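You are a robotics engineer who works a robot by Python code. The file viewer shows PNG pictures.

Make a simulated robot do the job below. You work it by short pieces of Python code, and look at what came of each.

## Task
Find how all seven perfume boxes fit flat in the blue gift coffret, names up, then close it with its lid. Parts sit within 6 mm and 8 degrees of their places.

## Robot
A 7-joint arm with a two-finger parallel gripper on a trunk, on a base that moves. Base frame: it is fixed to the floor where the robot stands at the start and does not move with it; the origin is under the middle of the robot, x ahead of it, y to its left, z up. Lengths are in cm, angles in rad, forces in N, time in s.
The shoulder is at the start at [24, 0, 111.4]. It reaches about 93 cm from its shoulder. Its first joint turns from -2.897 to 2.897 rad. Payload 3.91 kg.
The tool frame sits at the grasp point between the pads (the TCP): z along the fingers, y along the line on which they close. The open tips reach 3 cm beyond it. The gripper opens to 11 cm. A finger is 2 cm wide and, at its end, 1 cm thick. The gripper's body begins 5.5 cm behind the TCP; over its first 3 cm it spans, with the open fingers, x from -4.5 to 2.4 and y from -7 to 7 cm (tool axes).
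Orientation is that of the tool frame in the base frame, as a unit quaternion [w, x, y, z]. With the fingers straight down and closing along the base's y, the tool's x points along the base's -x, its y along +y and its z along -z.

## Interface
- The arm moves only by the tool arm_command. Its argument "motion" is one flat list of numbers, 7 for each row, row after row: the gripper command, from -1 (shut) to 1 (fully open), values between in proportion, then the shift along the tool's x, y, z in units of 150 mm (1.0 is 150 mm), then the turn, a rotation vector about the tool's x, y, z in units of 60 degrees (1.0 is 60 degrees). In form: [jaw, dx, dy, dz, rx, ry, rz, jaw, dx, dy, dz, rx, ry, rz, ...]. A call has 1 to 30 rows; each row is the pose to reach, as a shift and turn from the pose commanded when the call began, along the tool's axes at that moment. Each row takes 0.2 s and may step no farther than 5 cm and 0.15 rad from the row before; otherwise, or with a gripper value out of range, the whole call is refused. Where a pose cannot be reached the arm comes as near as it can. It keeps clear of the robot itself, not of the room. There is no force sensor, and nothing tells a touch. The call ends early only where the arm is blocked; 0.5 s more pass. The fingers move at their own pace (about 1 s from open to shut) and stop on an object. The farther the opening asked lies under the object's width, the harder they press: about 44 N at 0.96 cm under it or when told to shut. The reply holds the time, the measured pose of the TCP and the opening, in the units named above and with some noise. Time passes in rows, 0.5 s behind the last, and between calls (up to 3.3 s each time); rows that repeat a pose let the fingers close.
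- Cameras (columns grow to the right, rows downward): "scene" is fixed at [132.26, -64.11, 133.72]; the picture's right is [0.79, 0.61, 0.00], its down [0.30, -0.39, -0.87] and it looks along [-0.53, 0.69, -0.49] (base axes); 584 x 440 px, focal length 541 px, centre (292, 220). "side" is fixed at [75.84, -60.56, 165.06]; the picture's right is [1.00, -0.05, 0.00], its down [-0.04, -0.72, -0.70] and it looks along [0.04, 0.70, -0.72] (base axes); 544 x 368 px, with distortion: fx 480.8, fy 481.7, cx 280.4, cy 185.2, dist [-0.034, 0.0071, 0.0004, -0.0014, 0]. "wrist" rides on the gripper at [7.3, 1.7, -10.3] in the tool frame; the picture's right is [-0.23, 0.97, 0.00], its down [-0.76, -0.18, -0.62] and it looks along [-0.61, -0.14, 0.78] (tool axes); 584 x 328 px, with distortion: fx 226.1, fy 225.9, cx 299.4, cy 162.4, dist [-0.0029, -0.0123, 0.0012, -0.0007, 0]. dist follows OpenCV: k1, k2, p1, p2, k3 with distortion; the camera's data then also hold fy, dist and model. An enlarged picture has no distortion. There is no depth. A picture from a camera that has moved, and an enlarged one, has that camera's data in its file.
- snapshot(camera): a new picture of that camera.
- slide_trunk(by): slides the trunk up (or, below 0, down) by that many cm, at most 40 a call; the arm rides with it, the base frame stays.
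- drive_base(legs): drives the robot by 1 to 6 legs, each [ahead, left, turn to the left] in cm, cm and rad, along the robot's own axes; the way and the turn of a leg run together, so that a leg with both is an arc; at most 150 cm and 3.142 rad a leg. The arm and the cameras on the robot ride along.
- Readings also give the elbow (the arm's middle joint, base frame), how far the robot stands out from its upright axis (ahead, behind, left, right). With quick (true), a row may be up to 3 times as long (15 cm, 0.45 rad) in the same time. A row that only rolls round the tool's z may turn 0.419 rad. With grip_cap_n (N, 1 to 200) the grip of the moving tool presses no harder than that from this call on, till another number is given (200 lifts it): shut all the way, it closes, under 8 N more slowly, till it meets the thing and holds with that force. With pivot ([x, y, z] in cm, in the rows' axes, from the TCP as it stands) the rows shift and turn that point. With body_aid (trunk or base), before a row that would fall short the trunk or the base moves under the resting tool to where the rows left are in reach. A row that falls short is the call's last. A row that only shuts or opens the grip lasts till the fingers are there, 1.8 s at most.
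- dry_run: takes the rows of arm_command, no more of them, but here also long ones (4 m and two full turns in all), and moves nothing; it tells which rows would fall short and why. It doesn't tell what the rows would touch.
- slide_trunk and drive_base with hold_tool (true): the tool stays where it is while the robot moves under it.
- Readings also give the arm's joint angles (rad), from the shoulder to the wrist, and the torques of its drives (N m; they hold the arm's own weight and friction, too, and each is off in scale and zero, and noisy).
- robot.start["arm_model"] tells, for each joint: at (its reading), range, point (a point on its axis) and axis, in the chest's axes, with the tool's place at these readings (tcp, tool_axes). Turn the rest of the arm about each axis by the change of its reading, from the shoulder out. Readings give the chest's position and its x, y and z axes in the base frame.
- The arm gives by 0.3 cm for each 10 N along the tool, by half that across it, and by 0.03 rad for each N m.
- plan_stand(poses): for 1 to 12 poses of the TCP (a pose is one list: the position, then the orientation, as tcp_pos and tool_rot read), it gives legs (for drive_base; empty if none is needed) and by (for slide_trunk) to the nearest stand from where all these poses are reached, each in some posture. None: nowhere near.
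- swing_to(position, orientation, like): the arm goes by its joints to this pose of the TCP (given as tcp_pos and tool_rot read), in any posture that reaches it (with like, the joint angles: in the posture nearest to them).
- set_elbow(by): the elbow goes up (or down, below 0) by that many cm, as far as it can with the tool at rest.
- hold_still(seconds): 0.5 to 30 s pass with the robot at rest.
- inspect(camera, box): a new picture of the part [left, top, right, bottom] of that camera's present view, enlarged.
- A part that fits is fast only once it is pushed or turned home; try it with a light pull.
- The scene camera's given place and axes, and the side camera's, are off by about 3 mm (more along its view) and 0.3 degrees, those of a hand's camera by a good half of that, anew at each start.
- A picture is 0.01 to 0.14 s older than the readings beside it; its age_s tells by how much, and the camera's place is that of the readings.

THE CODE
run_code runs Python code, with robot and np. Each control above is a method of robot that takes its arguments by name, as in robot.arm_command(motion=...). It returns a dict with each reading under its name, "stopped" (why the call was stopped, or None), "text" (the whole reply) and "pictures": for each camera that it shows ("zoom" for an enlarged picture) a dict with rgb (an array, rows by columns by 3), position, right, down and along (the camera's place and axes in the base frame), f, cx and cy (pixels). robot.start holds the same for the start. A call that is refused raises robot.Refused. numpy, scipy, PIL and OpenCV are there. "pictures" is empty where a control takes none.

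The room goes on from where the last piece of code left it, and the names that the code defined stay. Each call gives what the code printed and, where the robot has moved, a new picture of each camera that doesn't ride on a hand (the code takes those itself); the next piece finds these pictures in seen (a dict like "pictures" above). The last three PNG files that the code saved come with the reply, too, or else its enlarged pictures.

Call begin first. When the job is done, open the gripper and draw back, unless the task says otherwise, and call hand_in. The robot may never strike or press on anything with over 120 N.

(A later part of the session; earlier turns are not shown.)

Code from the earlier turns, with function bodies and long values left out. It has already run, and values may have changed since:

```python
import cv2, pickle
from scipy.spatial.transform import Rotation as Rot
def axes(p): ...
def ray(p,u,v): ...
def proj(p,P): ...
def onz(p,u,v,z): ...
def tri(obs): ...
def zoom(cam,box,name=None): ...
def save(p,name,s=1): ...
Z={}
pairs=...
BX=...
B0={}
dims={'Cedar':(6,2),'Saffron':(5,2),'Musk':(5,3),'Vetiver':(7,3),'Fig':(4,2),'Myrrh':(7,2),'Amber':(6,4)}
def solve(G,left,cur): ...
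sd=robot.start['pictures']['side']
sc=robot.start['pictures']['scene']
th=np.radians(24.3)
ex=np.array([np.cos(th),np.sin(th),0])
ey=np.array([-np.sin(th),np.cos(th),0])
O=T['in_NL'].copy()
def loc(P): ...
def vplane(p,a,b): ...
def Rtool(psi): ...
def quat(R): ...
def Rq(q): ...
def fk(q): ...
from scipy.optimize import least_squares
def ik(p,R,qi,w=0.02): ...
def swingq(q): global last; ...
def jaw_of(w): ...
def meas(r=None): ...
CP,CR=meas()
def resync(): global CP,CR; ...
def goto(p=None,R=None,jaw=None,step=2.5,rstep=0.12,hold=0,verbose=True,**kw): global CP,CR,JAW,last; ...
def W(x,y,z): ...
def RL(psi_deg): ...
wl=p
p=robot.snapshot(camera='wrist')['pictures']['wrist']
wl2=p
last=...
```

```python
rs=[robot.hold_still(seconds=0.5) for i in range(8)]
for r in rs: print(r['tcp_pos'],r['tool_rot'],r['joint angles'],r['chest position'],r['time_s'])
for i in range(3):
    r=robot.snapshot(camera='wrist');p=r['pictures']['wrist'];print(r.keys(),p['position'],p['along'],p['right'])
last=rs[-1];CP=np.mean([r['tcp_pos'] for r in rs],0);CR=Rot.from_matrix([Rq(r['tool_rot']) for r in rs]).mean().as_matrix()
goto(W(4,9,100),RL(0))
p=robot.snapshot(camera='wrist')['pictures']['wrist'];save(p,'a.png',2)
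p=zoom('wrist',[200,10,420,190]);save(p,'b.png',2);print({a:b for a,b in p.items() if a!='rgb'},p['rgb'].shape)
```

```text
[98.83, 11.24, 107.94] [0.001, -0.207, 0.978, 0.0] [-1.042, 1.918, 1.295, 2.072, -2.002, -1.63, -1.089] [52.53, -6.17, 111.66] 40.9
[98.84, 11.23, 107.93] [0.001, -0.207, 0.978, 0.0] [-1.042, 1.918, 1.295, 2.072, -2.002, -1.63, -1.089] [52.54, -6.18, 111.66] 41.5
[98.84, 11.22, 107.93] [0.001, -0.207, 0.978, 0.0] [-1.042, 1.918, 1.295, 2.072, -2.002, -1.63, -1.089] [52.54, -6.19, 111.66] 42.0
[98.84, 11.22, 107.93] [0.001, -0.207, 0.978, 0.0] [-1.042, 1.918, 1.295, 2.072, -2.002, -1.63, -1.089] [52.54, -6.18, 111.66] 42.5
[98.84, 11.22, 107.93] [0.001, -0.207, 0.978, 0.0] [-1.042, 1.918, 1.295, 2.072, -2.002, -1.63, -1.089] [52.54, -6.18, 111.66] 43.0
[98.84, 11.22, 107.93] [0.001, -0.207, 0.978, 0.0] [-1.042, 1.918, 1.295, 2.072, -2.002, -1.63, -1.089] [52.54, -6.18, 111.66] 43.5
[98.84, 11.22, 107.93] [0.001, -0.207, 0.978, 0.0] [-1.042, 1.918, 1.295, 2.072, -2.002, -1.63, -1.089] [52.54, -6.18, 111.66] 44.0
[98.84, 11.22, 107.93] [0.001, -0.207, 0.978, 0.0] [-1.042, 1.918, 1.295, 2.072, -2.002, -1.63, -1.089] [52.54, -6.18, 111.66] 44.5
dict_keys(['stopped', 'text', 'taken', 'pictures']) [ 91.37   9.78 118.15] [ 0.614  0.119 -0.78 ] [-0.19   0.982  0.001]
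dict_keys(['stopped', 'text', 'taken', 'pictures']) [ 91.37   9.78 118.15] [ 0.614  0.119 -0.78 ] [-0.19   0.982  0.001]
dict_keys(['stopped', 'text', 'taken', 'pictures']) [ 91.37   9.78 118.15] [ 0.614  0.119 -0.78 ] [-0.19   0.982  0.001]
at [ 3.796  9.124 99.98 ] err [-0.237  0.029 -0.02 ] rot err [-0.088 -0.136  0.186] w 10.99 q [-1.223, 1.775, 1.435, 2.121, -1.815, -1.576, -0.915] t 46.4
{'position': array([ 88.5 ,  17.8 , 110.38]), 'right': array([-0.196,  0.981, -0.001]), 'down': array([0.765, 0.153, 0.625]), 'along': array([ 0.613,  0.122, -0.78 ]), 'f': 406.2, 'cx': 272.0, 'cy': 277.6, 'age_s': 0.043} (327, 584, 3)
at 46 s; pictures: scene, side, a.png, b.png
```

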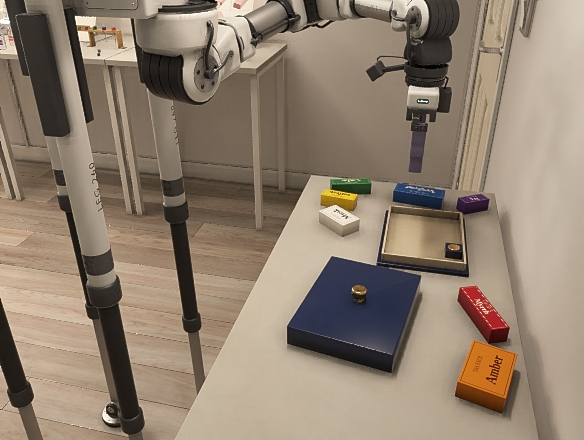

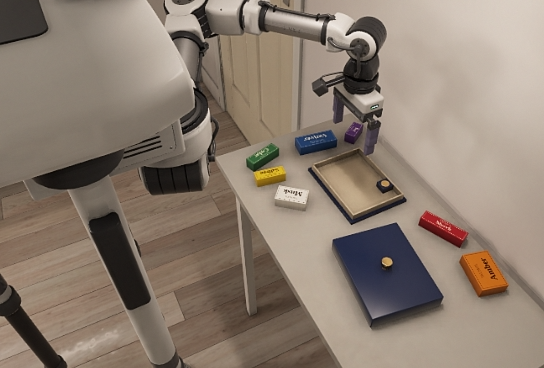

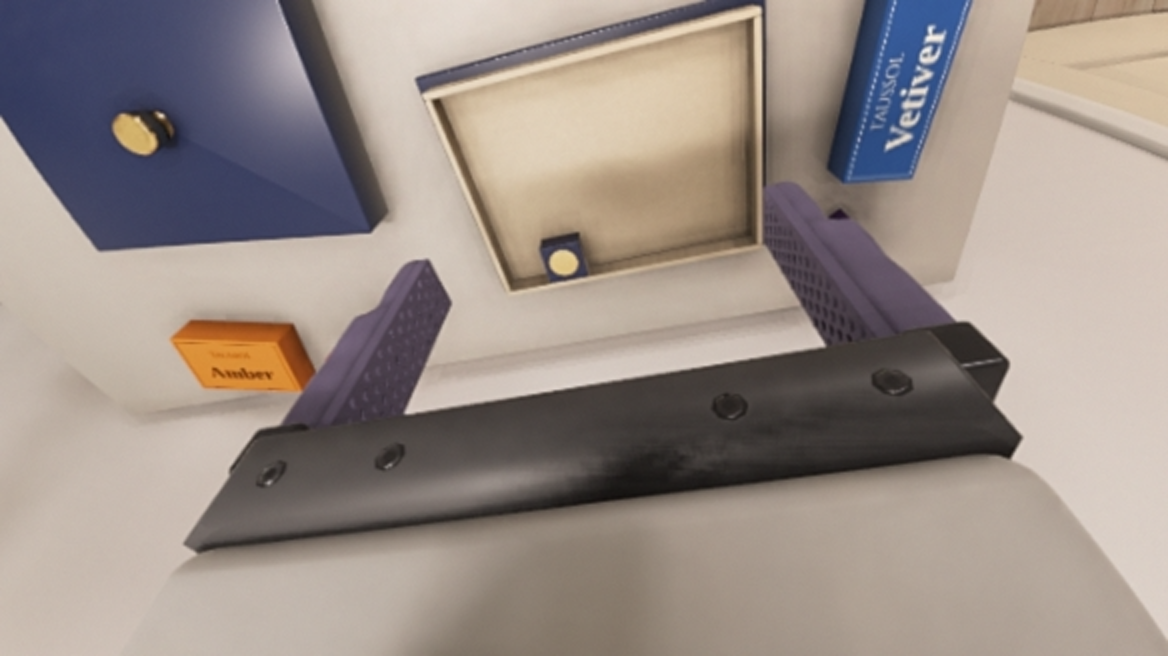

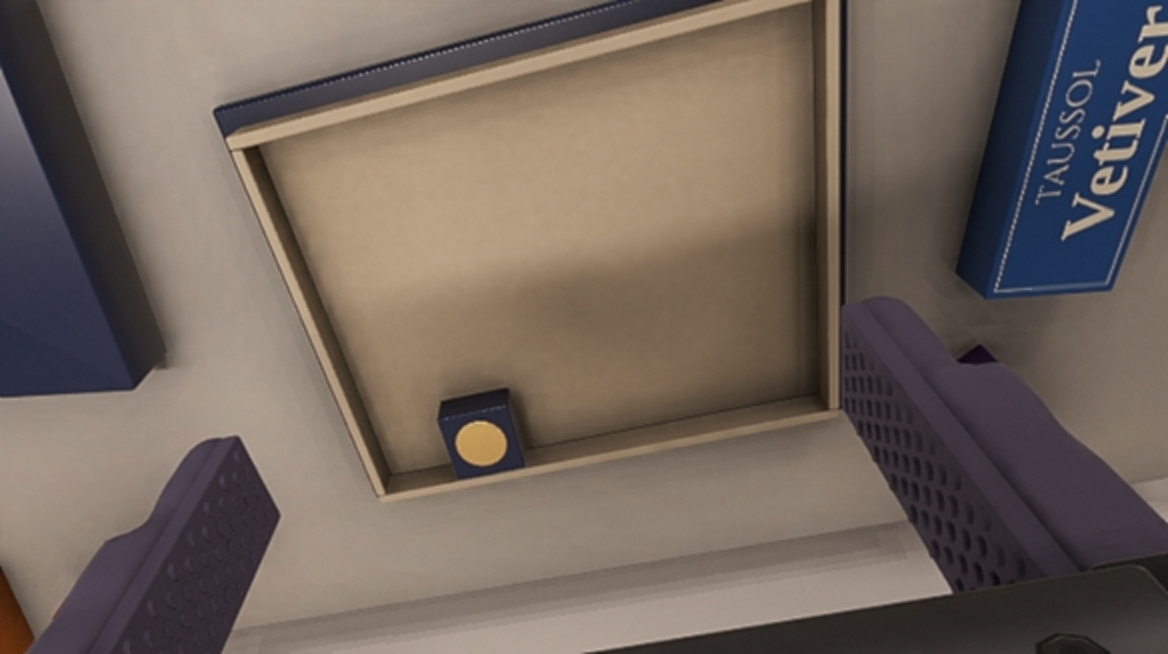

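```python
from scipy.ndimage import map_coordinates, gaussian_filter1d
CORR={'side':np.zeros(6),'scene':np.zeros(6),'wrist':np.zeros(6)}
def cam_of(p):
    if np.linalg.norm(np.array(p['position'])-sd['position'])<.01: return 'side'
    if np.linalg.norm(np.array(p['position'])-sc['position'])<.01: return 'scene'
    return 'wrist'
def pose_of(p,c=None):
    if c is None: c=p.get('corr',CORR[cam_of(p)])
    if '_R' not in p: p['_R']=axes(p)
    R=p['_R'];return np.array(p['position'])+R.T@c[:3],Rot.from_rotvec(c[3:]).as_matrix()@R
def pj(p,P,c=None):
    o,R=pose_of(p,c);X=(np.atleast_2d(P)-o)@R.T
    return np.c_[X[:,0]/X[:,2]*p['f']+p['cx'],X[:,1]/X[:,2]*p['f']+p['cy']]
def ray2(p,u,v):
    o,R=pose_of(p);d=R.T@np.array([(u-p['cx'])/p['f'],(v-p['cy'])/p['f'],1]);return o,d/np.linalg.norm(d)
def onz2(p,u,v,z):
    o,d=ray2(p,u,v);return o+d*(z-o[2])/d[2]
def tri2(obs):
    A=np.zeros((3,3));b=np.zeros(3);rs=[]
    for p,u,v in obs:
        o,d=ray2(p,u,v);M=np.eye(3)-np.outer(d,d);A+=M;b+=M@o;rs.append((o,M))
    X=np.linalg.solve(A,b); return X,[round(float(np.linalg.norm(M@(X-o))),3) for o,M in rs]
def rect(p,x0,x1,y0,y1,z,s=40):
    """top view in tray axes: picture right = +x, up = +y"""
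    xs=x0+(np.arange(int((x1-x0)*s))+.5)/s;ys=y1-(np.arange(int((y1-y0)*s))+.5)/s
    X,Y=np.meshgrid(xs,ys);P=np.array([O[0],O[1],z])+X.reshape(-1,1)*ex+Y.reshape(-1,1)*ey
    uv=pj(p,P).astype(np.float32)-.5
    return cv2.remap(p['rgb'],uv[:,0].reshape(X.shape),uv[:,1].reshape(X.shape),cv2.INTER_CUBIC)
def find(p,A,B,kind,srch=4,chunk=14,trim=0.06):
    """kind: 'light','dark' ridge, or 'edge'. returns rows u,v,strength,t"""
    a,b=pj(p,[A,B]);Ln=np.linalg.norm(b-a)
    if Ln<8 or Ln>4000: return []
    d=(b-a)/Ln;n=np.array([-d[1],d[0]]);k=max(1,int(Ln*(1-2*trim)/chunk));out=[]
    if '_f' not in p: p['_f']=p['rgb'].astype(np.float32)
    im=p['_f'];h,w=im.shape[:2];off=np.arange(-srch-4,srch+4.01,.25)
    for i in range(k):
        ts=trim+(1-2*trim)*(i+np.linspace(0,1,chunk))/k
        G=a+ts[:,None,None]*(b-a)+off[None,:,None]*n-.5
        if G[...,0].min()<0 or G[...,1].min()<0 or G[...,0].max()>w-1 or G[...,1].max()>h-1: continue
        pr=cv2.remap(im,G[...,0].astype(np.float32),G[...,1].astype(np.float32),cv2.INTER_LINEAR).mean(0)
        if kind=='edge': rs=np.linalg.norm(gaussian_filter1d(pr,3,axis=0,order=1),axis=1)*4
        else:
            g=gaussian_filter1d(pr.mean(1),2)*(1 if kind=='light' else -1);m=9
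            rs=np.zeros_like(g);rs[m:-m]=np.minimum(g[m:-m]-g[:-2*m],g[m:-m]-g[2*m:])
            rs=np.where(rs>0,rs,0)
        j=16+np.argmax(rs[16:-16])
        if j<=16 or j>=len(rs)-17: continue
        if kind!='edge':
            g2=-gaussian_filter1d(g,2.5,order=2);j2=j-3+np.argmax(g2[j-3:j+4]);y0,y1,y2=g2[j2-1:j2+2];st=rs[j];j=j2
        else: y0,y1,y2=rs[j-1:j+2];st=rs[j]
        den=y0-2*y1+y2;dj=0.5*(y0-y2)/den if den<0 else 0
        if st<(5 if kind=='edge' else 6): continue
        q=a+ts.mean()*(b-a)+(off[j]+np.clip(dj,-1,1)*.25)*n;out.append([q[0],q[1],st,ts.mean()])
    return out
POL={'Cedar':'light','Saffron':'dark','Musk':'dark','Vetiver':'light','Fig':'light','Myrrh':'light','Amber':'dark'}
SZ={n:(dims[n][0]*1.5-.2,dims[n][1]*1.5-.2) for n in dims}
def rectpts(c,Rm,L,Wd,dz=0):
    return np.array(c)+np.array([[-L/2,-Wd/2,dz],[L/2,-Wd/2,dz],[L/2,Wd/2,dz],[-L/2,Wd/2,dz]])@Rm.T
def Rz(a): return np.array([[np.cos(a),-np.sin(a),0],[np.sin(a),np.cos(a),0],[0,0,1]])
ims=[]
for n in ['Musk','Vetiver','Amber','Fig']:
    g=BX[n][0];c_=loc(B0[n]['c'])
    ims.append(np.vstack([rect(Z[cm+'_'+g],c_[0]-6,c_[0]+6,c_[1]-5,c_[1]+5,82.69,30) for cm in ('side','scene')]))
save(np.hstack(ims),'a.png')
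```

```text
Traceback (most recent call last):
  File "code25", line 65, in <module>
    save(np.hstack(ims),'a.png')
         ~~~~~~~~~^^^^^
ValueError: all the input array dimensions except for the concatenation axis must match exactly, but along dimension 0, the array at index 0 has size 598 and the array at index 1 has size 600
at 46 s; pictures: none, as the robot has not moved
```

```python
def rect(p,x0,x1,y0,y1,z,s=40):
    xs=x0+(np.arange(int(round((x1-x0)*s)))+.5)/s;ys=y1-(np.arange(int(round((y1-y0)*s)))+.5)/s
    X,Y=np.meshgrid(xs,ys);P=np.array([O[0],O[1],z])+X.reshape(-1,1)*ex+Y.reshape(-1,1)*ey
    uv=pj(p,P).astype(np.float32)-.5
    return cv2.remap(p['rgb'],uv[:,0].reshape(X.shape),uv[:,1].reshape(X.shape),cv2.INTER_CUBIC)
ims=[]
for n in ['Musk','Vetiver','Amber','Fig']:
    g=BX[n][0];c_=loc(B0[n]['c'])
    ims.append(np.vstack([rect(Z[cm+'_'+g],c_[0]-6,c_[0]+6,c_[1]-5,c_[1]+5,82.69,30) for cm in ('side','scene')]))
save(np.hstack(ims),'a.png')
```

```text
at 46 s; pictures: a.png
```

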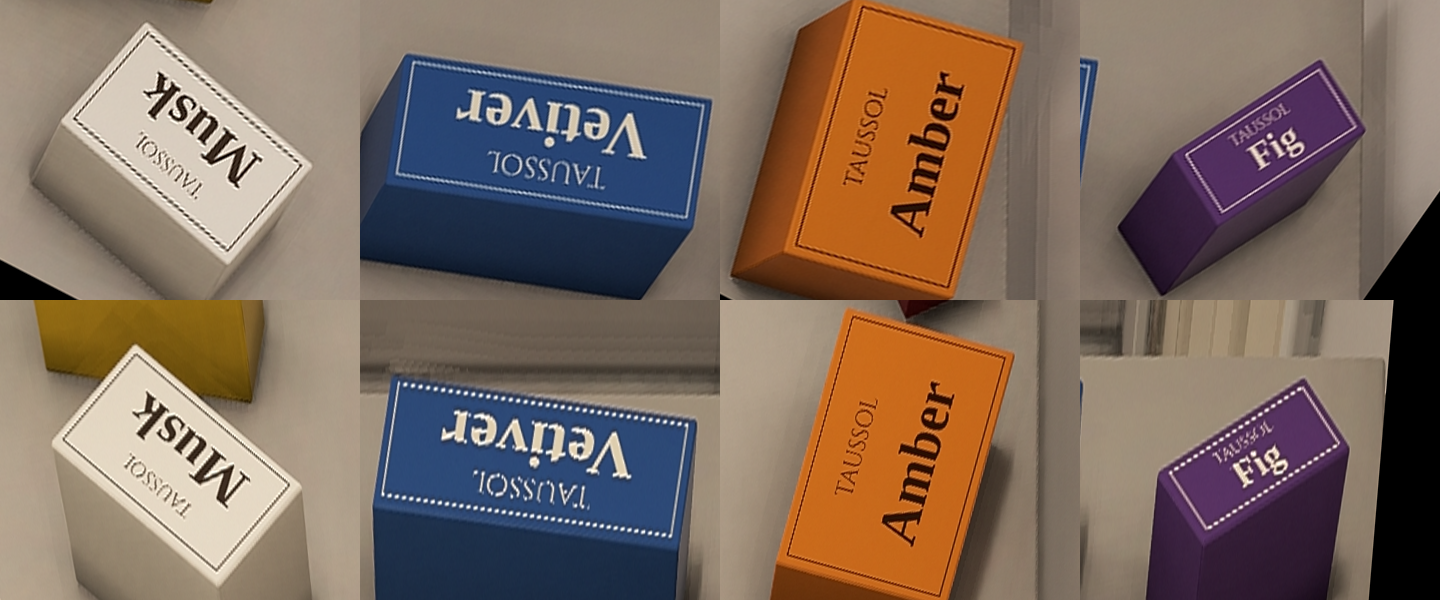

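```python
obs=[]
for k,(a,b) in pairs.items(): obs.append((Z['side_cof'],a,Z['scene_cof'],b))
for n,(g,top,bot) in BX.items():
    for a,b in top: obs.append((Z['side_'+g],a,Z['scene_'+g],b))
SIG=np.array([.3,.3,.5,.005,.005,.005])
def f(x):
    CORR['side'],CORR['scene']=x[:6],x[6:]
    r=[];zs=[]
    for i,(s,a,c,b) in enumerate(obs):
        X,_=tri2([(s,a[0]/2,a[1]/2),(c,b[0]/2,b[1]/2)])
        r+=list((pj(s,X)[0]-np.array(a)/2)/.7)+list((pj(c,X)[0]-np.array(b)/2)/.7)
        if i>=len(pairs): zs.append(X[2])
    return np.r_[r,(np.array(zs)-np.mean(zs))/.04,x[:6]/SIG,x[6:]/SIG]
res=least_squares(f,np.zeros(12),loss='soft_l1');f(res.x);print(res.x,np.std(res.fun))
BP={}
for n,(g,top,bot) in BX.items():
    P=np.array([tri2([(Z['side_'+g],a[0]/2,a[1]/2),(Z['scene_'+g],b[0]/2,b[1]/2)])[0] for a,b in top])
    BP[n]=np.r_[P.mean(0),np.radians(B0[n]['ang'])]
names=list(BP)
def lineres(p,A,B,m,c=None):
    a,b=pj(p,[A,B],c);d=(b-a)/np.linalg.norm(b-a);return (m[:,0]-a[0])*-d[1]+(m[:,1]-a[1])*d[0]
x=np.r_[res.x,np.mean([BP[n][2] for n in names]),np.concatenate([[BP[n][0],BP[n][1],BP[n][3],SZ[n][0]-.54,SZ[n][1]-.54] for n in names])]
def fr(x,i):
    v=x[13+5*i:18+5*i];return rectpts([v[0],v[1],x[12]],Rz(v[2]),v[3],v[4])
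for it in range(3):
    CORR['side'],CORR['scene']=x[:6],x[6:12];M=[]
    for i,n in enumerate(names):
        P=fr(x,i)
        for cm in ('side','scene'):
            p=Z[cm+'_'+BX[n][0]]
            for j in range(4):
                m=find(p,P[j],P[(j+1)%4],POL[n],srch=3 if it==0 else 2)
                if m: M.append((p,cm,i,j,np.array(m)))
    def f(x):
        r=[]
        for p,cm,i,j,m in M:
            P=fr(x,i);r.append(lineres(p,P[j],P[(j+1)%4],m,x[:6] if cm=='side' else x[6:12])/.25)
        return np.r_[np.concatenate(r),x[:6]/SIG*3,x[6:12]/SIG*3]
    res=least_squares(f,x,loss='soft_l1',x_scale='jac');x=res.x;print(len(res.fun),np.median(abs(res.fun))*.25,x[:13])
CORR['side'],CORR['scene']=x[:6].copy(),x[6:12].copy();ZB=x[12];FRM={}
for i,n in enumerate(names):
    v=x[13+5*i:18+5*i];BP[n]=np.array([v[0],v[1],ZB,v[2]]);FRM[n]=v[3:5].copy();print(n,loc(BP[n][:3]),np.degrees(v[2]-th),v[3:],np.array(dims[n])*1.5-v[3:])
```

```text
[ 0.006  0.095 -0.139 -0.001  0.002  0.     0.061 -0.064  0.158 -0.003 -0.003 -0.002] 0.5267045117439121
358 0.03032906459869189 [-0.015  0.084 -0.085  0.001  0.     0.001  0.063 -0.046  0.068 -0.002 -0.002 -0.003 82.749]
357 0.03135013166856204 [-0.016  0.093 -0.085  0.001  0.001  0.001  0.068 -0.05   0.066 -0.002 -0.002 -0.003 82.706]
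356 0.031429534321002706 [-0.016  0.094 -0.085  0.001  0.001  0.001  0.068 -0.05   0.066 -0.002 -0.002 -0.003 82.704]
Cedar [-9.637 27.562 82.704] 16.449986270953403 [8.263 2.264] [0.737 0.736]
Saffron [-11.119  20.473  82.704] -9.493628974712129 [6.756 2.26 ] [0.744 0.74 ]
Musk [-9.744 11.555 82.704] -40.744269312750426 [6.761 3.763] [0.739 0.737]
Vetiver [ 5.397 26.345 82.704] -8.558002886703436 [9.76  3.758] [0.74  0.742]
Fig [16.549 25.022 82.704] 32.657943610464955 [5.264 2.263] [0.736 0.737]
Myrrh [ 15.904 -12.166  82.704] -66.81843929743066 [9.766 2.264] [0.734 0.736]
Amber [ 15.612 -25.211  82.704] -105.54668409029665 [8.257 5.262] [0.743 0.738]
at 46 s; pictures: none, as the robot has not moved
```

```python
FRM={n:np.array(dims[n])*1.5-.738 for n in dims}
T2={k:tri2([(Z['side_cof'],a[0]/2,a[1]/2),(Z['scene_cof'],b[0]/2,b[1]/2)])[0] for k,(a,b) in pairs.items()}
for k in T2: print(k,loc(T2[k]))
cc=np.mean([T2[k] for k in ['in_FL','in_FR','in_NL','in_NR']],0)
# x,y,yaw,a,b,t,zfloor,zrim,zplate,margin,ztable
tp=np.array([cc[0],cc[1],th,6.78,9.05,.35,80.95,82.4,80.8,1.0,80.12])
def traysegs(tp,cm):
    x,y,yaw,a,b,t,zf,zr,zp,mg,zt=tp;Rm=Rz(yaw)
    def Q(u,v,z): return np.array([x,y,0])+Rm@np.array([u,v,z])
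    S=[(Q(-a,b,zf),Q(a,b,zf),'dark'),(Q(a,-2.5,zf),Q(a,b,zf),'dark'),
       (Q(-a,b,zr),Q(a,b,zr),'edge'),(Q(-a,b+t,zr),Q(a,b+t,zr),'edge'),
       (Q(a,-2.5,zr),Q(a,b,zr),'edge'),(Q(a+t,-b,zr),Q(a+t,b,zr),'edge'),
       (Q(-a,-b,zr),Q(a,-b,zr),'edge'),(Q(-a,-b-t,zr),Q(a,-b-t,zr),'edge'),
       (Q(-a,-b,zr),Q(-a,b,zr),'edge'),(Q(-a-t,-b,zr),Q(-a-t,b,zr),'edge'),
       (Q(-a,-b-t,zp),Q(a,-b-t,zp),'edge'),(Q(-a-mg,-b-mg,zt),Q(a+mg,-b-mg,zt),'edge')]
    if cm=='side': S+=[(Q(-a-t,-b,zp),Q(-a-t,b,zp),'edge'),(Q(-a-mg,-b,zt),Q(-a-mg,b,zt),'edge')]
    else: S+=[(Q(-a-mg,-b,zp),Q(-a-mg,b,zp),'edge'),(Q(a+mg,-b,zp),Q(a+mg,b,zp),'edge')]
    return S
def draw(p,segs,s=2,col=(255,0,0),im=None):
    if im is None: im=cv2.resize(p['rgb'],None,fx=s,fy=s,interpolation=cv2.INTER_CUBIC)
    for sg in segs:
        a,b=(pj(p,[sg[0],sg[1]])*s-.5)*16
        cv2.line(im,tuple(int(v) for v in a),tuple(int(v) for v in b),col,1,cv2.LINE_AA,4)
    return im
for it in range(3):
    M=[]
    for cm in ('side','scene'):
        p=Z[cm+'_cof']
        for j,(A,B,k) in enumerate(traysegs(tp,cm)):
            m=find(p,A,B,k,srch=2.2 if it==0 else 1.5)
            if m: M.append((p,cm,j,np.array(m)))
    def f(tp):
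        S={cm:traysegs(tp,cm) for cm in('side','scene')}
        return np.concatenate([lineres(p,S[cm][j][0],S[cm][j][1],m)/.3 for p,cm,j,m in M])
    res=least_squares(f,tp,loss='soft_l1',x_scale='jac');tp=res.x;print(tp,np.degrees(tp[2]),np.median(abs(res.fun))*.3)
S={cm:traysegs(tp,cm) for cm in('side','scene')}
for p,cm,j,m in M: print(cm,j,len(m),np.round(np.median(lineres(p,S[cm][j][0],S[cm][j][1],m)),2),end=' | ')
save(draw(Z['side_cof'],S['side']),'a.png');save(draw(Z['scene_cof'],S['scene']),'b.png')
```

```text
in_FL [ 0.041 18.271 82.351]
in_FR [13.583 18.254 82.406]
in_NR [13.568  0.032 82.319]
in_NL [ 0.062  0.052 82.366]
fl_FR [13.629 18.138 80.892]
base_NL_top [-1.041 -0.927 80.784]
base_NL_bot [-1.021 -1.    80.215]
base_NR_top [14.627 -0.915 80.738]
base_NR_bot [14.695 -0.935 80.137]
base_FL [-1.01  19.202 80.744]
blk_FL [10.633  6.107 82.305]
blk_NL [10.559  3.254 82.348]
blk_NR [13.529  3.254 82.377]
blk_FR [13.565  6.059 82.362]
blk_NLb [10.652  3.186 80.948]
[98.563 20.636  0.423  6.804  9.043  0.379 80.872 82.364 80.886  1.036 80.072] 24.230605549074053 0.10286406250444458
[98.563 20.635  0.423  6.804  9.043  0.379 80.872 82.365 80.886  1.037 80.072] 24.23163707857727 0.10242837000516404
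[98.563 20.635  0.423  6.804  9.043  0.379 80.872 82.365 80.886  1.037 80.072] 24.231650496608584 0.10257965281314087
side 0 11 -0.08 | side 1 9 -0.0 | side 2 12 0.08 | side 3 12 0.12 | side 4 9 -0.02 | side 5 15 -0.41 | side 6 13 0.17 | side 7 13 -0.08 | side 8 15 -0.35 | side 9 15 0.1 | side 10 13 -0.03 | side 11 15 0.05 | side 12 15 0.06 | side 13 15 0.02 | scene 0 20 0.04 | scene 1 7 0.06 | scene 2 20 0.23 | scene 3 20 -0.35 | scene 4 8 0.34 | scene 5 14 0.16 | scene 6 23 -0.18 | scene 7 23 0.17 | scene 8 13 0.17 | scene 9 13 0.04 | scene 10 23 0.0 | scene 11 27 -0.01 | scene 12 14 -0.15 | scene 13 14 -0.16 |
at 46 s; pictures: a.png, b.png
```

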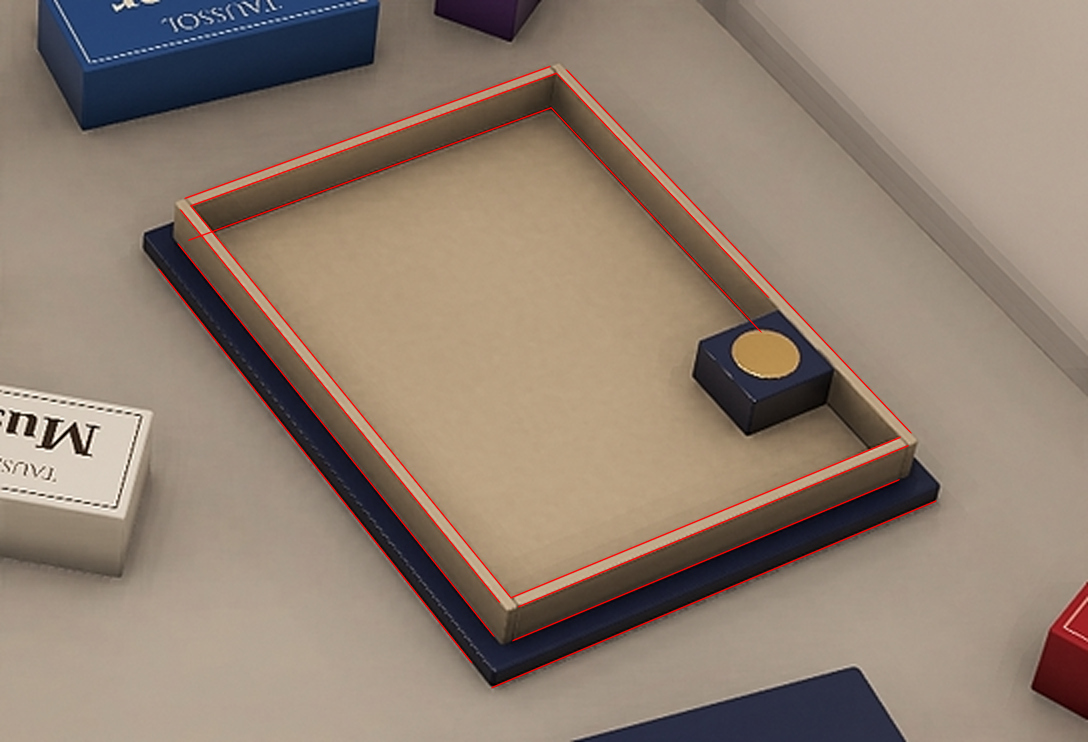

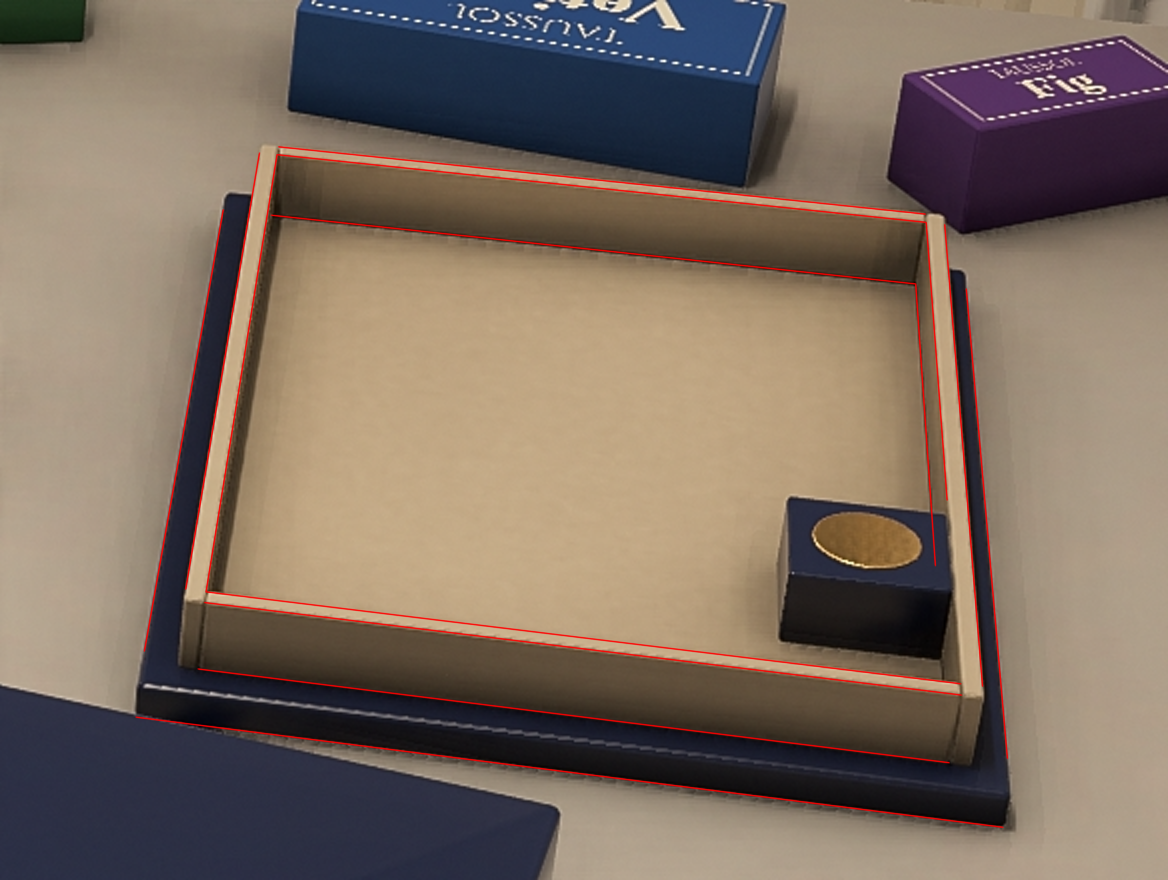

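```python
th=float(tp[2]);ex=np.array([np.cos(th),np.sin(th),0]);ey=np.array([-np.sin(th),np.cos(th),0])
O=np.array([tp[0],tp[1],0])-6.75*ex-9*ey;TP0=tp.copy()
def zat(cam,P,mag=6,name=None):
    full=sd if cam=='side' else sc;h,w=full['rgb'].shape[:2]
    u,v=proj(full,P)[0];bw,bh=w/mag/2,h/mag/2
    p=zoom(cam,[np.floor(u-bw),np.floor(v-bh),np.ceil(u+bw),np.ceil(v+bh)])
    if name: save(p,name,2)
    return p
goto(W(5,9,89),RL(0),jaw=jaw_of(5))
last=robot.hold_still(seconds=1);print(last['text'])
a,R=meas()
def fingersegs(a,R,w):
    S=[]
    for sg in(-1,1):
        c4=[a+R@np.array([x,sg*(w/2+y),3.]) for x,y in[(-1,0),(1,0),(1,1),(-1,1)]]
        for i in range(4): S+=[(c4[i],c4[(i+1)%4]),(c4[i],c4[i]-2*R[:,2])]
    return S
ps=zat('side',a-[0,0,2]);pc=zat('scene',a-[0,0,2]);pw=zoom('wrist',[220,60,380,150])
S=fingersegs(a,R,last['width'])
save(draw(ps,S),'a.png');save(draw(pc,S),'b.png');save(draw(pw,S),'c.png')
```

```text
at [ 4.852  8.982 88.72 ] err [-0.127 -0.077 -0.28 ] rot err [-0.112 -0.024  0.366] w 5.04 q [-1.182, 1.644, 1.682, 2.114, -1.576, -1.436, -0.932] t 47.9
time_s: 48.9
tcp_pos: [96.82, 19.83, 88.71]
tool_rot: [0.001, -0.213, 0.977, 0.0]
width: 5.04
joint angles: [-1.183, 1.644, 1.682, 2.115, -1.574, -1.436, -0.934]
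joint torques: [-0.18, 13.77, -7.68, -0.37, -0.05, 0.01, -0.1]
elbow: [63.83, 33.8, 114.18]
trunk travel left (down, up): [-63.1, 5.1]
robot x, y, heading: [39.51, -12.28, 0.425]
stands out: [70.2, 34.0, 39.0, 34.0]
chest position: [52.5, -6.27, 111.85]
chest axes: [[0.9117, 0.4108, 0.0], [-0.4108, 0.9117, 0.0], [0.0, 0.0, 1.0]]
at 49 s; pictures: scene, side, a.png, b.png, c.png
```

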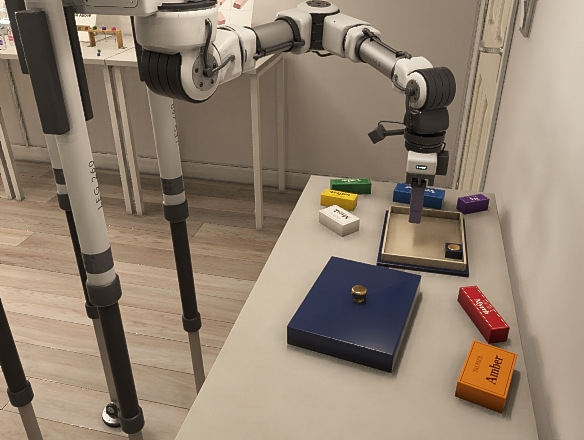

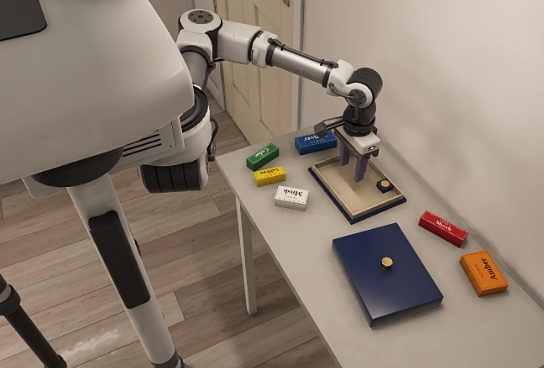

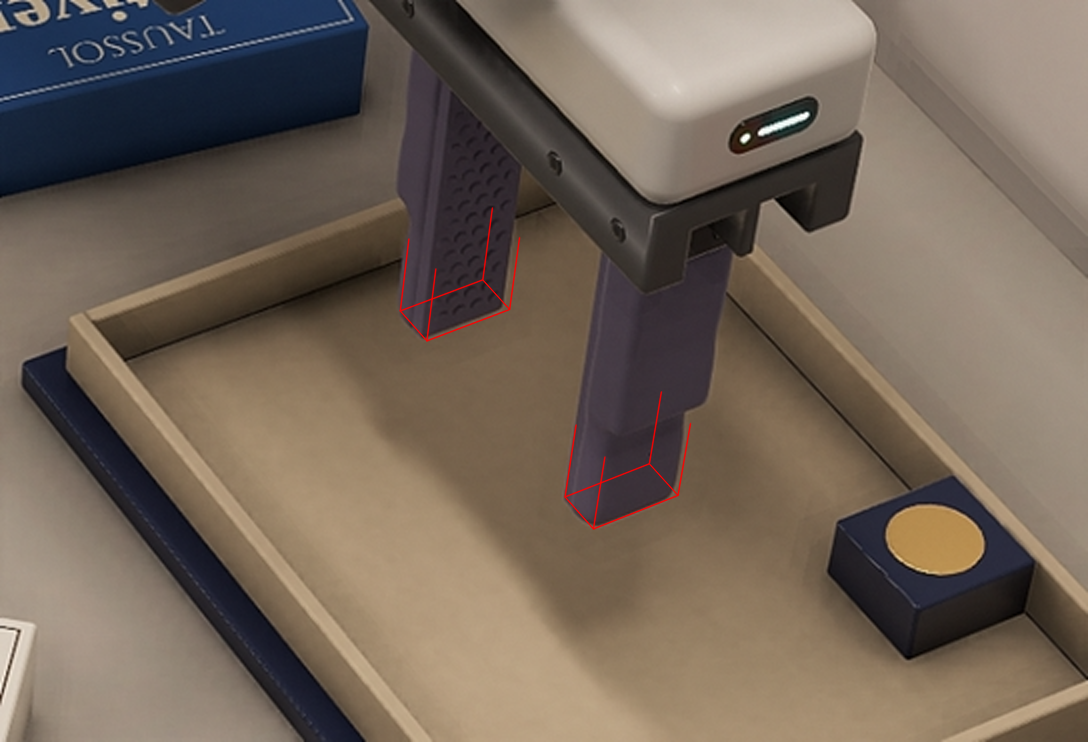

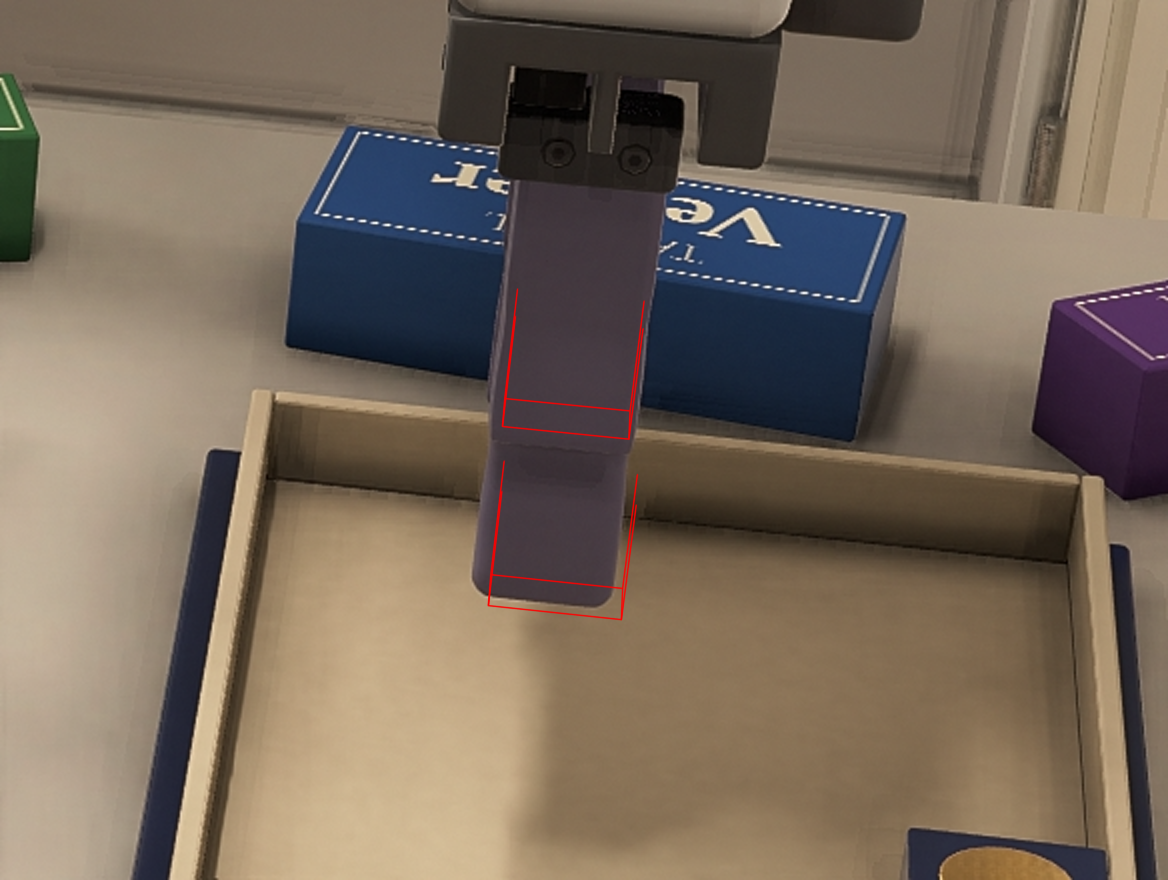

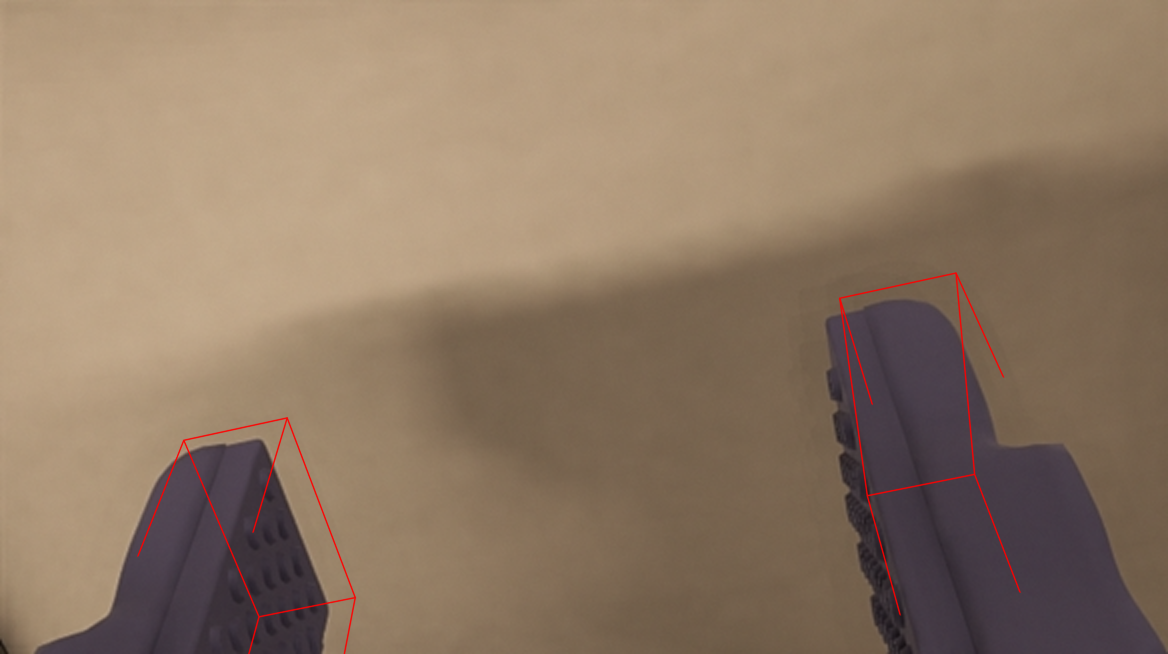

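```python
def Ry(d): return Rot.from_rotvec([0,np.radians(d),0]).as_matrix()
_ridge={}
def ridge(p,pol):
    k='_r'+pol
    if k not in p:
        g=p['rgb'].mean(2).astype(np.float32)
        t=cv2.morphologyEx(g,cv2.MORPH_TOPHAT if pol=='light' else cv2.MORPH_BLACKHAT,np.ones((5,5),np.uint8))
        p[k]=cv2.GaussianBlur(np.minimum(t,45),(0,0),1.3)
    return p[k]
def fitbox(n,c,Rm,pics,coarse=14,flat=False,show=None):
    """c: centre of the label, Rm: its axes (x along the length)"""
    L,Wd=FRM[n];c=np.array(c,float);shifts=[]
    for p in pics:
        P=rectpts(c,Rm,L,Wd);S=np.vstack([np.linspace(P[j],P[(j+1)%4],50) for j in range(4)]);uv=pj(p,S)-.5
        g=np.arange(-coarse,coarse+.1,1.);D=np.array(np.meshgrid(g,g)).reshape(2,-1).T
        U=(uv[None]+D[:,None]).astype(np.float32)
        sco=cv2.remap(ridge(p,POL[n]),U[...,0],U[...,1],cv2.INTER_LINEAR).mean(1);shifts.append(D[np.argmax(sco)])
    x=np.zeros(6);sig=np.array([1,1,1,.03,.03,.1]) if not flat else np.array([1,1,1,1e-4,1e-4,.1])
    def FP(x): return rectpts(c+x[:3],Rot.from_rotvec(x[3:]).as_matrix()@Rm,L,Wd)
    for it in range(3):
        M=[];P=FP(x)
        for p,sh in zip(pics,shifts):
            q=p
            if it==0: q=dict(p);q['cx']=p['cx']+sh[0];q['cy']=p['cy']+sh[1]
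            for j in range(4):
                m=find(q,P[j],P[(j+1)%4],POL[n],srch=[3,2,1.25][it],chunk=12)
                if m:
                    m=np.array(m);m=m[m[:,2]>12]
                    if len(m): M.append((p,j,m))
        def f(x):
            P=FP(x);return np.r_[np.concatenate([lineres(p,P[j],P[(j+1)%4],m)/.2 for p,j,m in M]),x/sig]
        res=least_squares(f,x,loss='soft_l1' if it==0 else 'cauchy',x_scale=[.1,.1,.1,.01,.01,.01]);x=res.x
    c2=c+x[:3];R2=Rot.from_rotvec(x[3:]).as_matrix()@Rm;r=abs(res.fun[:-6])*.2
    lx=np.array([R2[:,0]@ex,R2[:,0]@ey]);nz=R2[:,2]
    print('%s top'%n,loc(c2),'yaw %.2f'%np.degrees(np.arctan2(lx[1],lx[0])),'lean x,y deg %.2f %.2f'%(np.degrees(nz@ex),np.degrees(nz@ey)),'n',[sum(len(m) for q,j,m in M if q is p) for p in pics],'med %.2f in %.2f'%(np.median(r),np.mean(r<.4)))
    if show:
        P=FP(x);ims=[]
        for p in pics:
            im=cv2.resize(p['rgb'],None,fx=1.3,fy=1.3,interpolation=cv2.INTER_CUBIC)
            for u,v in pj(p,P): cv2.circle(im,(int(u*1.3),int(v*1.3)),4,(0,255,0),1,cv2.LINE_AA)
            ims.append(np.pad(im,((0,575-im.shape[0]),(0,0),(0,0))))
        save(np.hstack(ims),show)
    return c2,R2
def look(P,mag=6): return [zat('side',P,mag),zat('scene',P,mag)]
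def both(pics,name):
    save(np.hstack([np.pad(cv2.resize(p['rgb'],None,fx=1.3,fy=1.3,interpolation=cv2.INTER_CUBIC),((0,575-int(round(p['rgb'].shape[0]*1.3))),(0,0),(0,0))) for p in pics]),name)
def tips(P,R): return np.array(P)-3*R[:,2]
n='Myrrh';c=BP[n][:3];u=Rz(BP[n][3])[:,0]
Rg=Rtool(BP[n][3])@Ry(-25);tip=c-1.5*u;tip[2]=81.1
goto(W(5,5,96),RL(0))
goto(tips(tip+[0,0,9],Rg)-5*ex,Rg,jaw=jaw_of(5.0))
goto(tips(tip+[0,0,3.5],Rg),Rg,step=1.5)
both(look(tip+[0,0,6],3),'a.png')
save(robot.snapshot(camera='wrist')['pictures']['wrist'],'b.png',2)
```

```text
at [ 4.821  4.917 95.89 ] err [-0.129 -0.149 -0.11 ] rot err [ 0.024 -0.112  0.366] w 5.04 q [-1.107, 1.728, 1.531, 2.121, -1.726, -1.522, -1.019] t 50.2
at [ 9.746 -9.724 92.71 ] err [-0.037  0.012 -0.109] rot err [ 0.117  0.017 -0.239] w 5.04 q [-0.909, 1.506, 1.536, 2.07, -1.534, -1.199, 0.01] t 52.8
at [14.742 -9.637 87.19 ] err [-0.076  0.09  -0.129] rot err [ 0.103  0.049 -0.095] w 5.04 q [-0.84, 1.419, 1.62, 1.878, -1.47, -1.14, 0.138] t 54.1
at 54 s; pictures: scene, side, a.png, b.png
```

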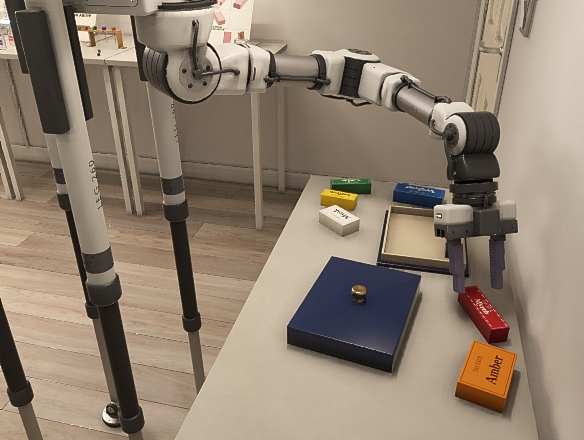

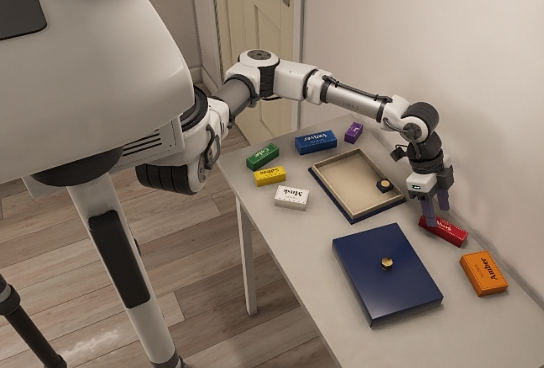

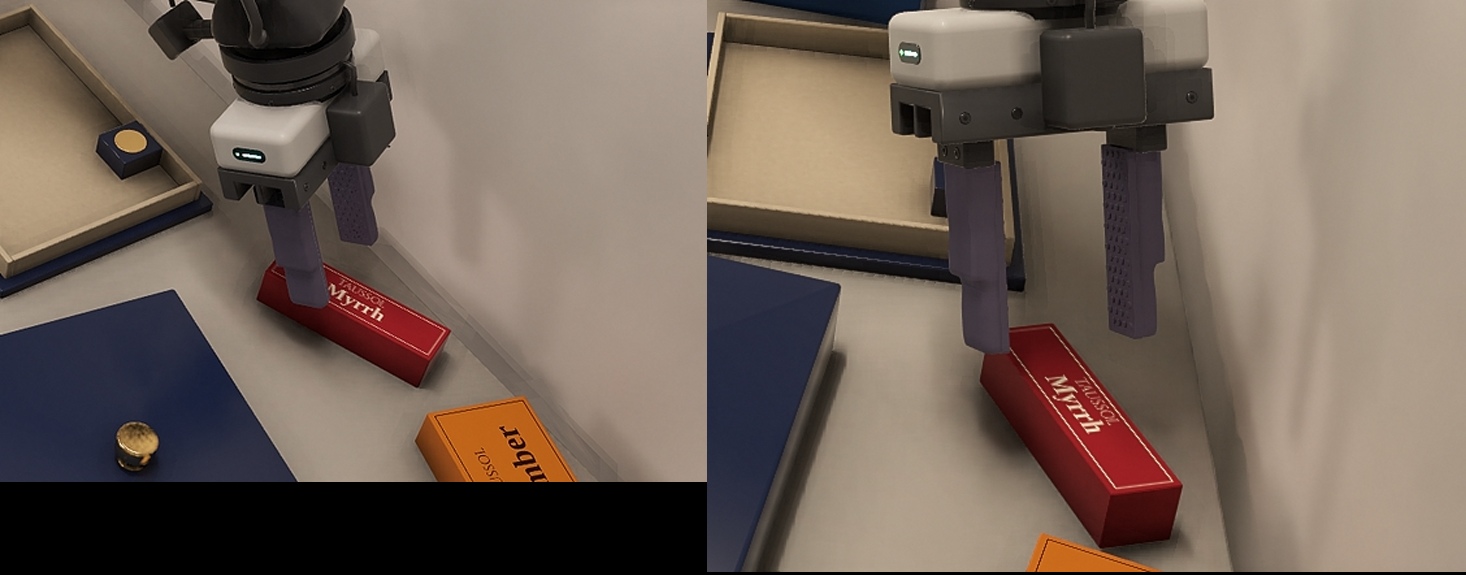

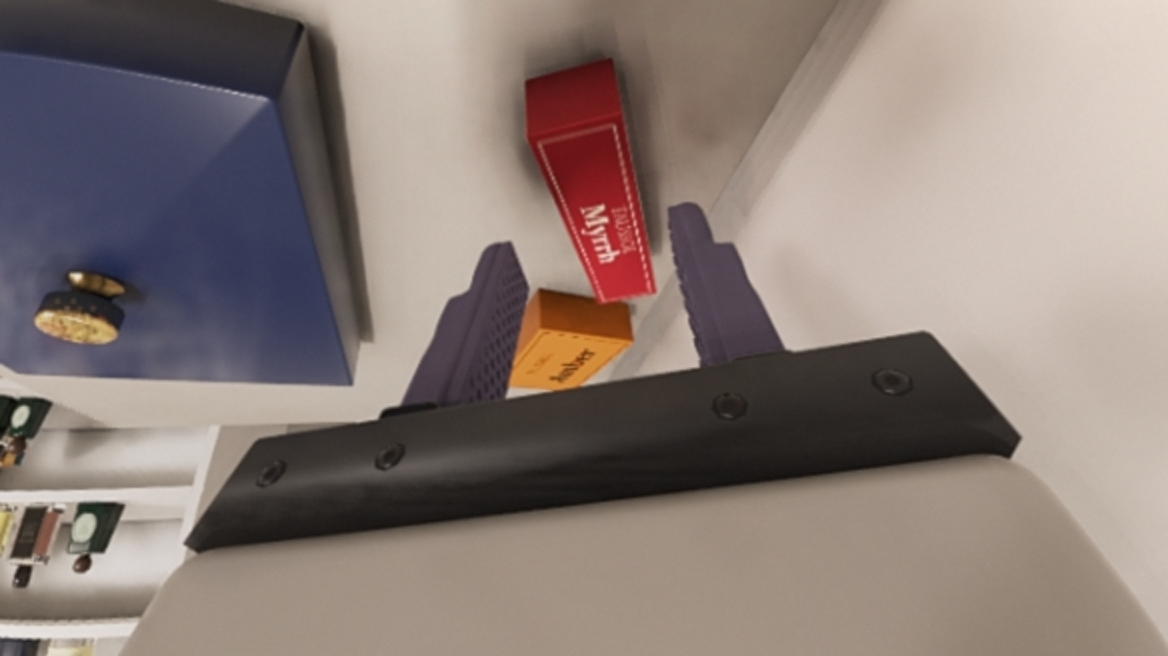

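```python
goto(tips(tip+[0,0,.1],Rg)+0.2*ex,Rg,step=0.9)
goto(jaw=-1,hold=3,grip_cap_n=20)
goto(CP+[0,0,1.5],step=0.5)
goto(CP+[0,0,4]-2*ex,step=1.5)
pics=look(c+[0,0,5.5]-2*ex,4.5)
cb,Rb=fitbox(n,c+[0,0,5.5]-2*ex,Rz(BP[n][3]),pics,show='a.png')
```

```text
at [14.853 -9.852 83.93 ] err [-0.069 -0.142  0.011] rot err [ 0.207  0.008 -0.071] w 5.04 q [-0.834, 1.367, 1.665, 1.85, -1.414, -1.107, 0.155] t 55.3
at [14.84  -9.857 83.94 ] err [-0.079 -0.152  0.021] rot err [ 0.207  0.008 -0.071] w 2.81 q [-0.834, 1.368, 1.665, 1.85, -1.414, -1.108, 0.154] t 57.7
at [14.876 -9.851 85.39 ] err [-0.049 -0.132 -0.029] rot err [ 0.207  0.008 -0.071] w 2.81 q [-0.834, 1.4, 1.646, 1.861, -1.447, -1.119, 0.145] t 58.8
at [12.905 -9.699 89.44 ] err [-0.085  0.019  0.021] rot err [ 0.312 -0.032 -0.048] w 2.81 q [-0.869, 1.443, 1.583, 1.955, -1.484, -1.176, 0.089] t 59.7
Myrrh top [ 13.685 -12.191  88.317] yaw -66.72 lean x,y deg 0.09 0.05 n [24, 32] med 0.06 in 1.00
at 60 s; pictures: scene, side, a.png
```

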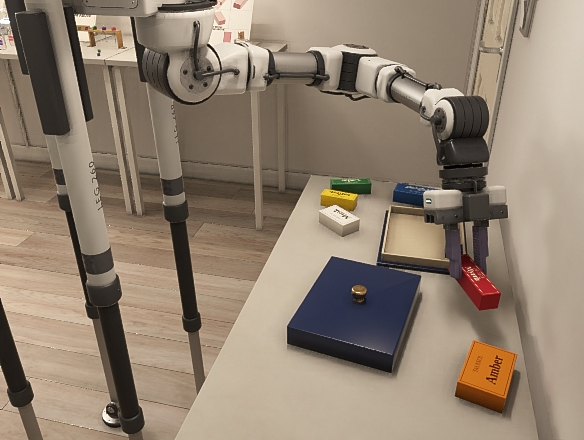

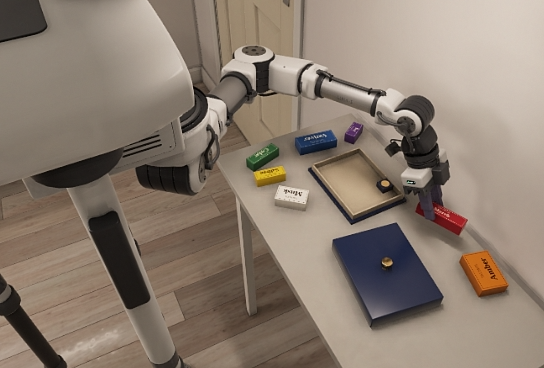

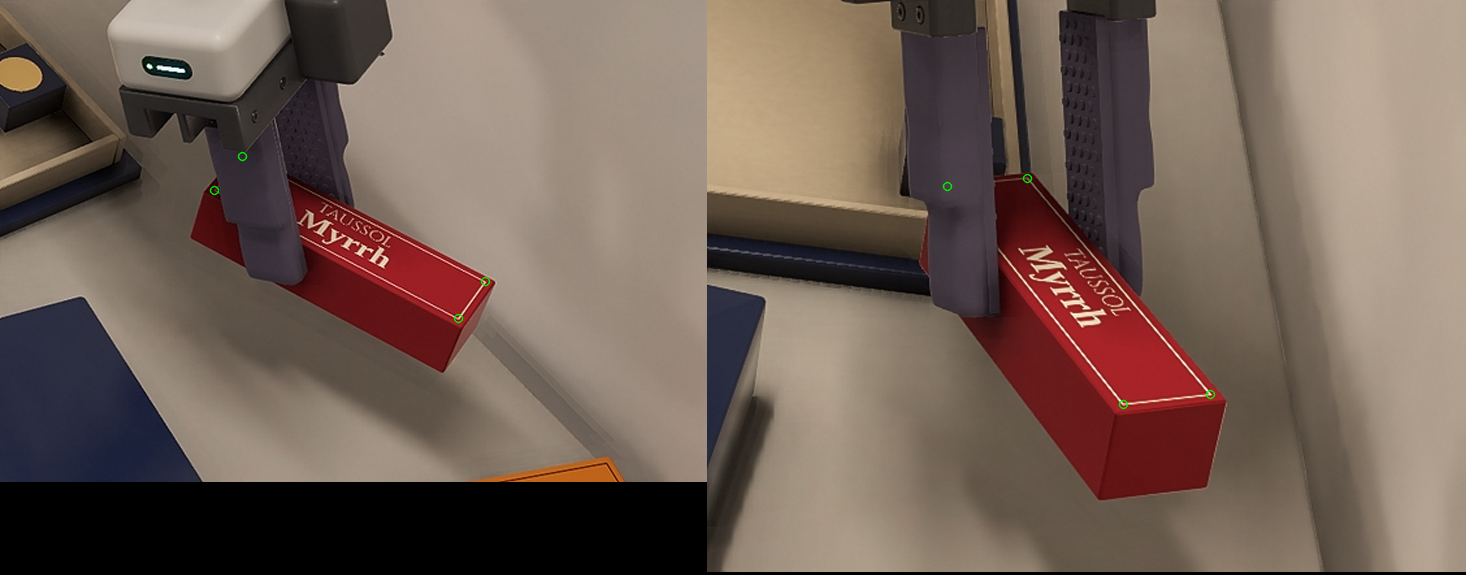

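```python
ZT=80.872+2.63   # label height of a box standing in the tray
def movebox(ct,Rt,**kw):
    global cb,Rb
    D=Rt@Rb.T;goto(ct+D@(CP-cb),D@CR,**kw);cb,Rb=np.array(ct,float),Rt.copy()
def see(n,mag=6,show='a.png',**kw):
    global cb,Rb,pics
    pics=look(cb-[0,0,1.],mag);cb,Rb=fitbox(n,cb,Rb,pics,show=show,**kw)
def RB(d): return Rz(th+np.radians(d))
movebox(W(8,-2,89.5),RB(-45))
movebox(W(6.75,11,87.5),RB(0))
see(n)
movebox(W(6.75,11,ZT+0.6),RB(0),step=1)
see(n)
```

```text
at [ 6.205  0.05  90.42 ] err [-0.229 -0.051 -0.183] rot err [ 0.123 -0.15  -0.039] w 2.81 q [-1.222, 1.471, 1.618, 2.279, -1.337, -1.178, -0.293] t 61.3
at [ 4.041 11.42  88.67 ] err [-0.215  0.024  0.067] rot err [0.156 0.055 0.224] w 2.81 q [-1.454, 1.44, 1.676, 2.391, -1.042, -1.346, -0.981] t 63.2
Myrrh top [ 6.517 11.337 87.539] yaw 0.30 lean x,y deg -0.18 0.10 n [23, 35] med 0.04 in 1.00
at [ 4.381 11.102 85.21 ] err [-0.125  0.075  0.036] rot err [ 0.097 -0.251  0.256] w 2.81 q [-1.442, 1.389, 1.765, 2.363, -0.942, -1.316, -0.984] t 64.3
Myrrh top [ 6.917 10.925 84.057] yaw 0.15 lean x,y deg -0.13 0.03 n [21, 35] med 0.05 in 1.00
at 64 s; pictures: scene, side, a.png
```

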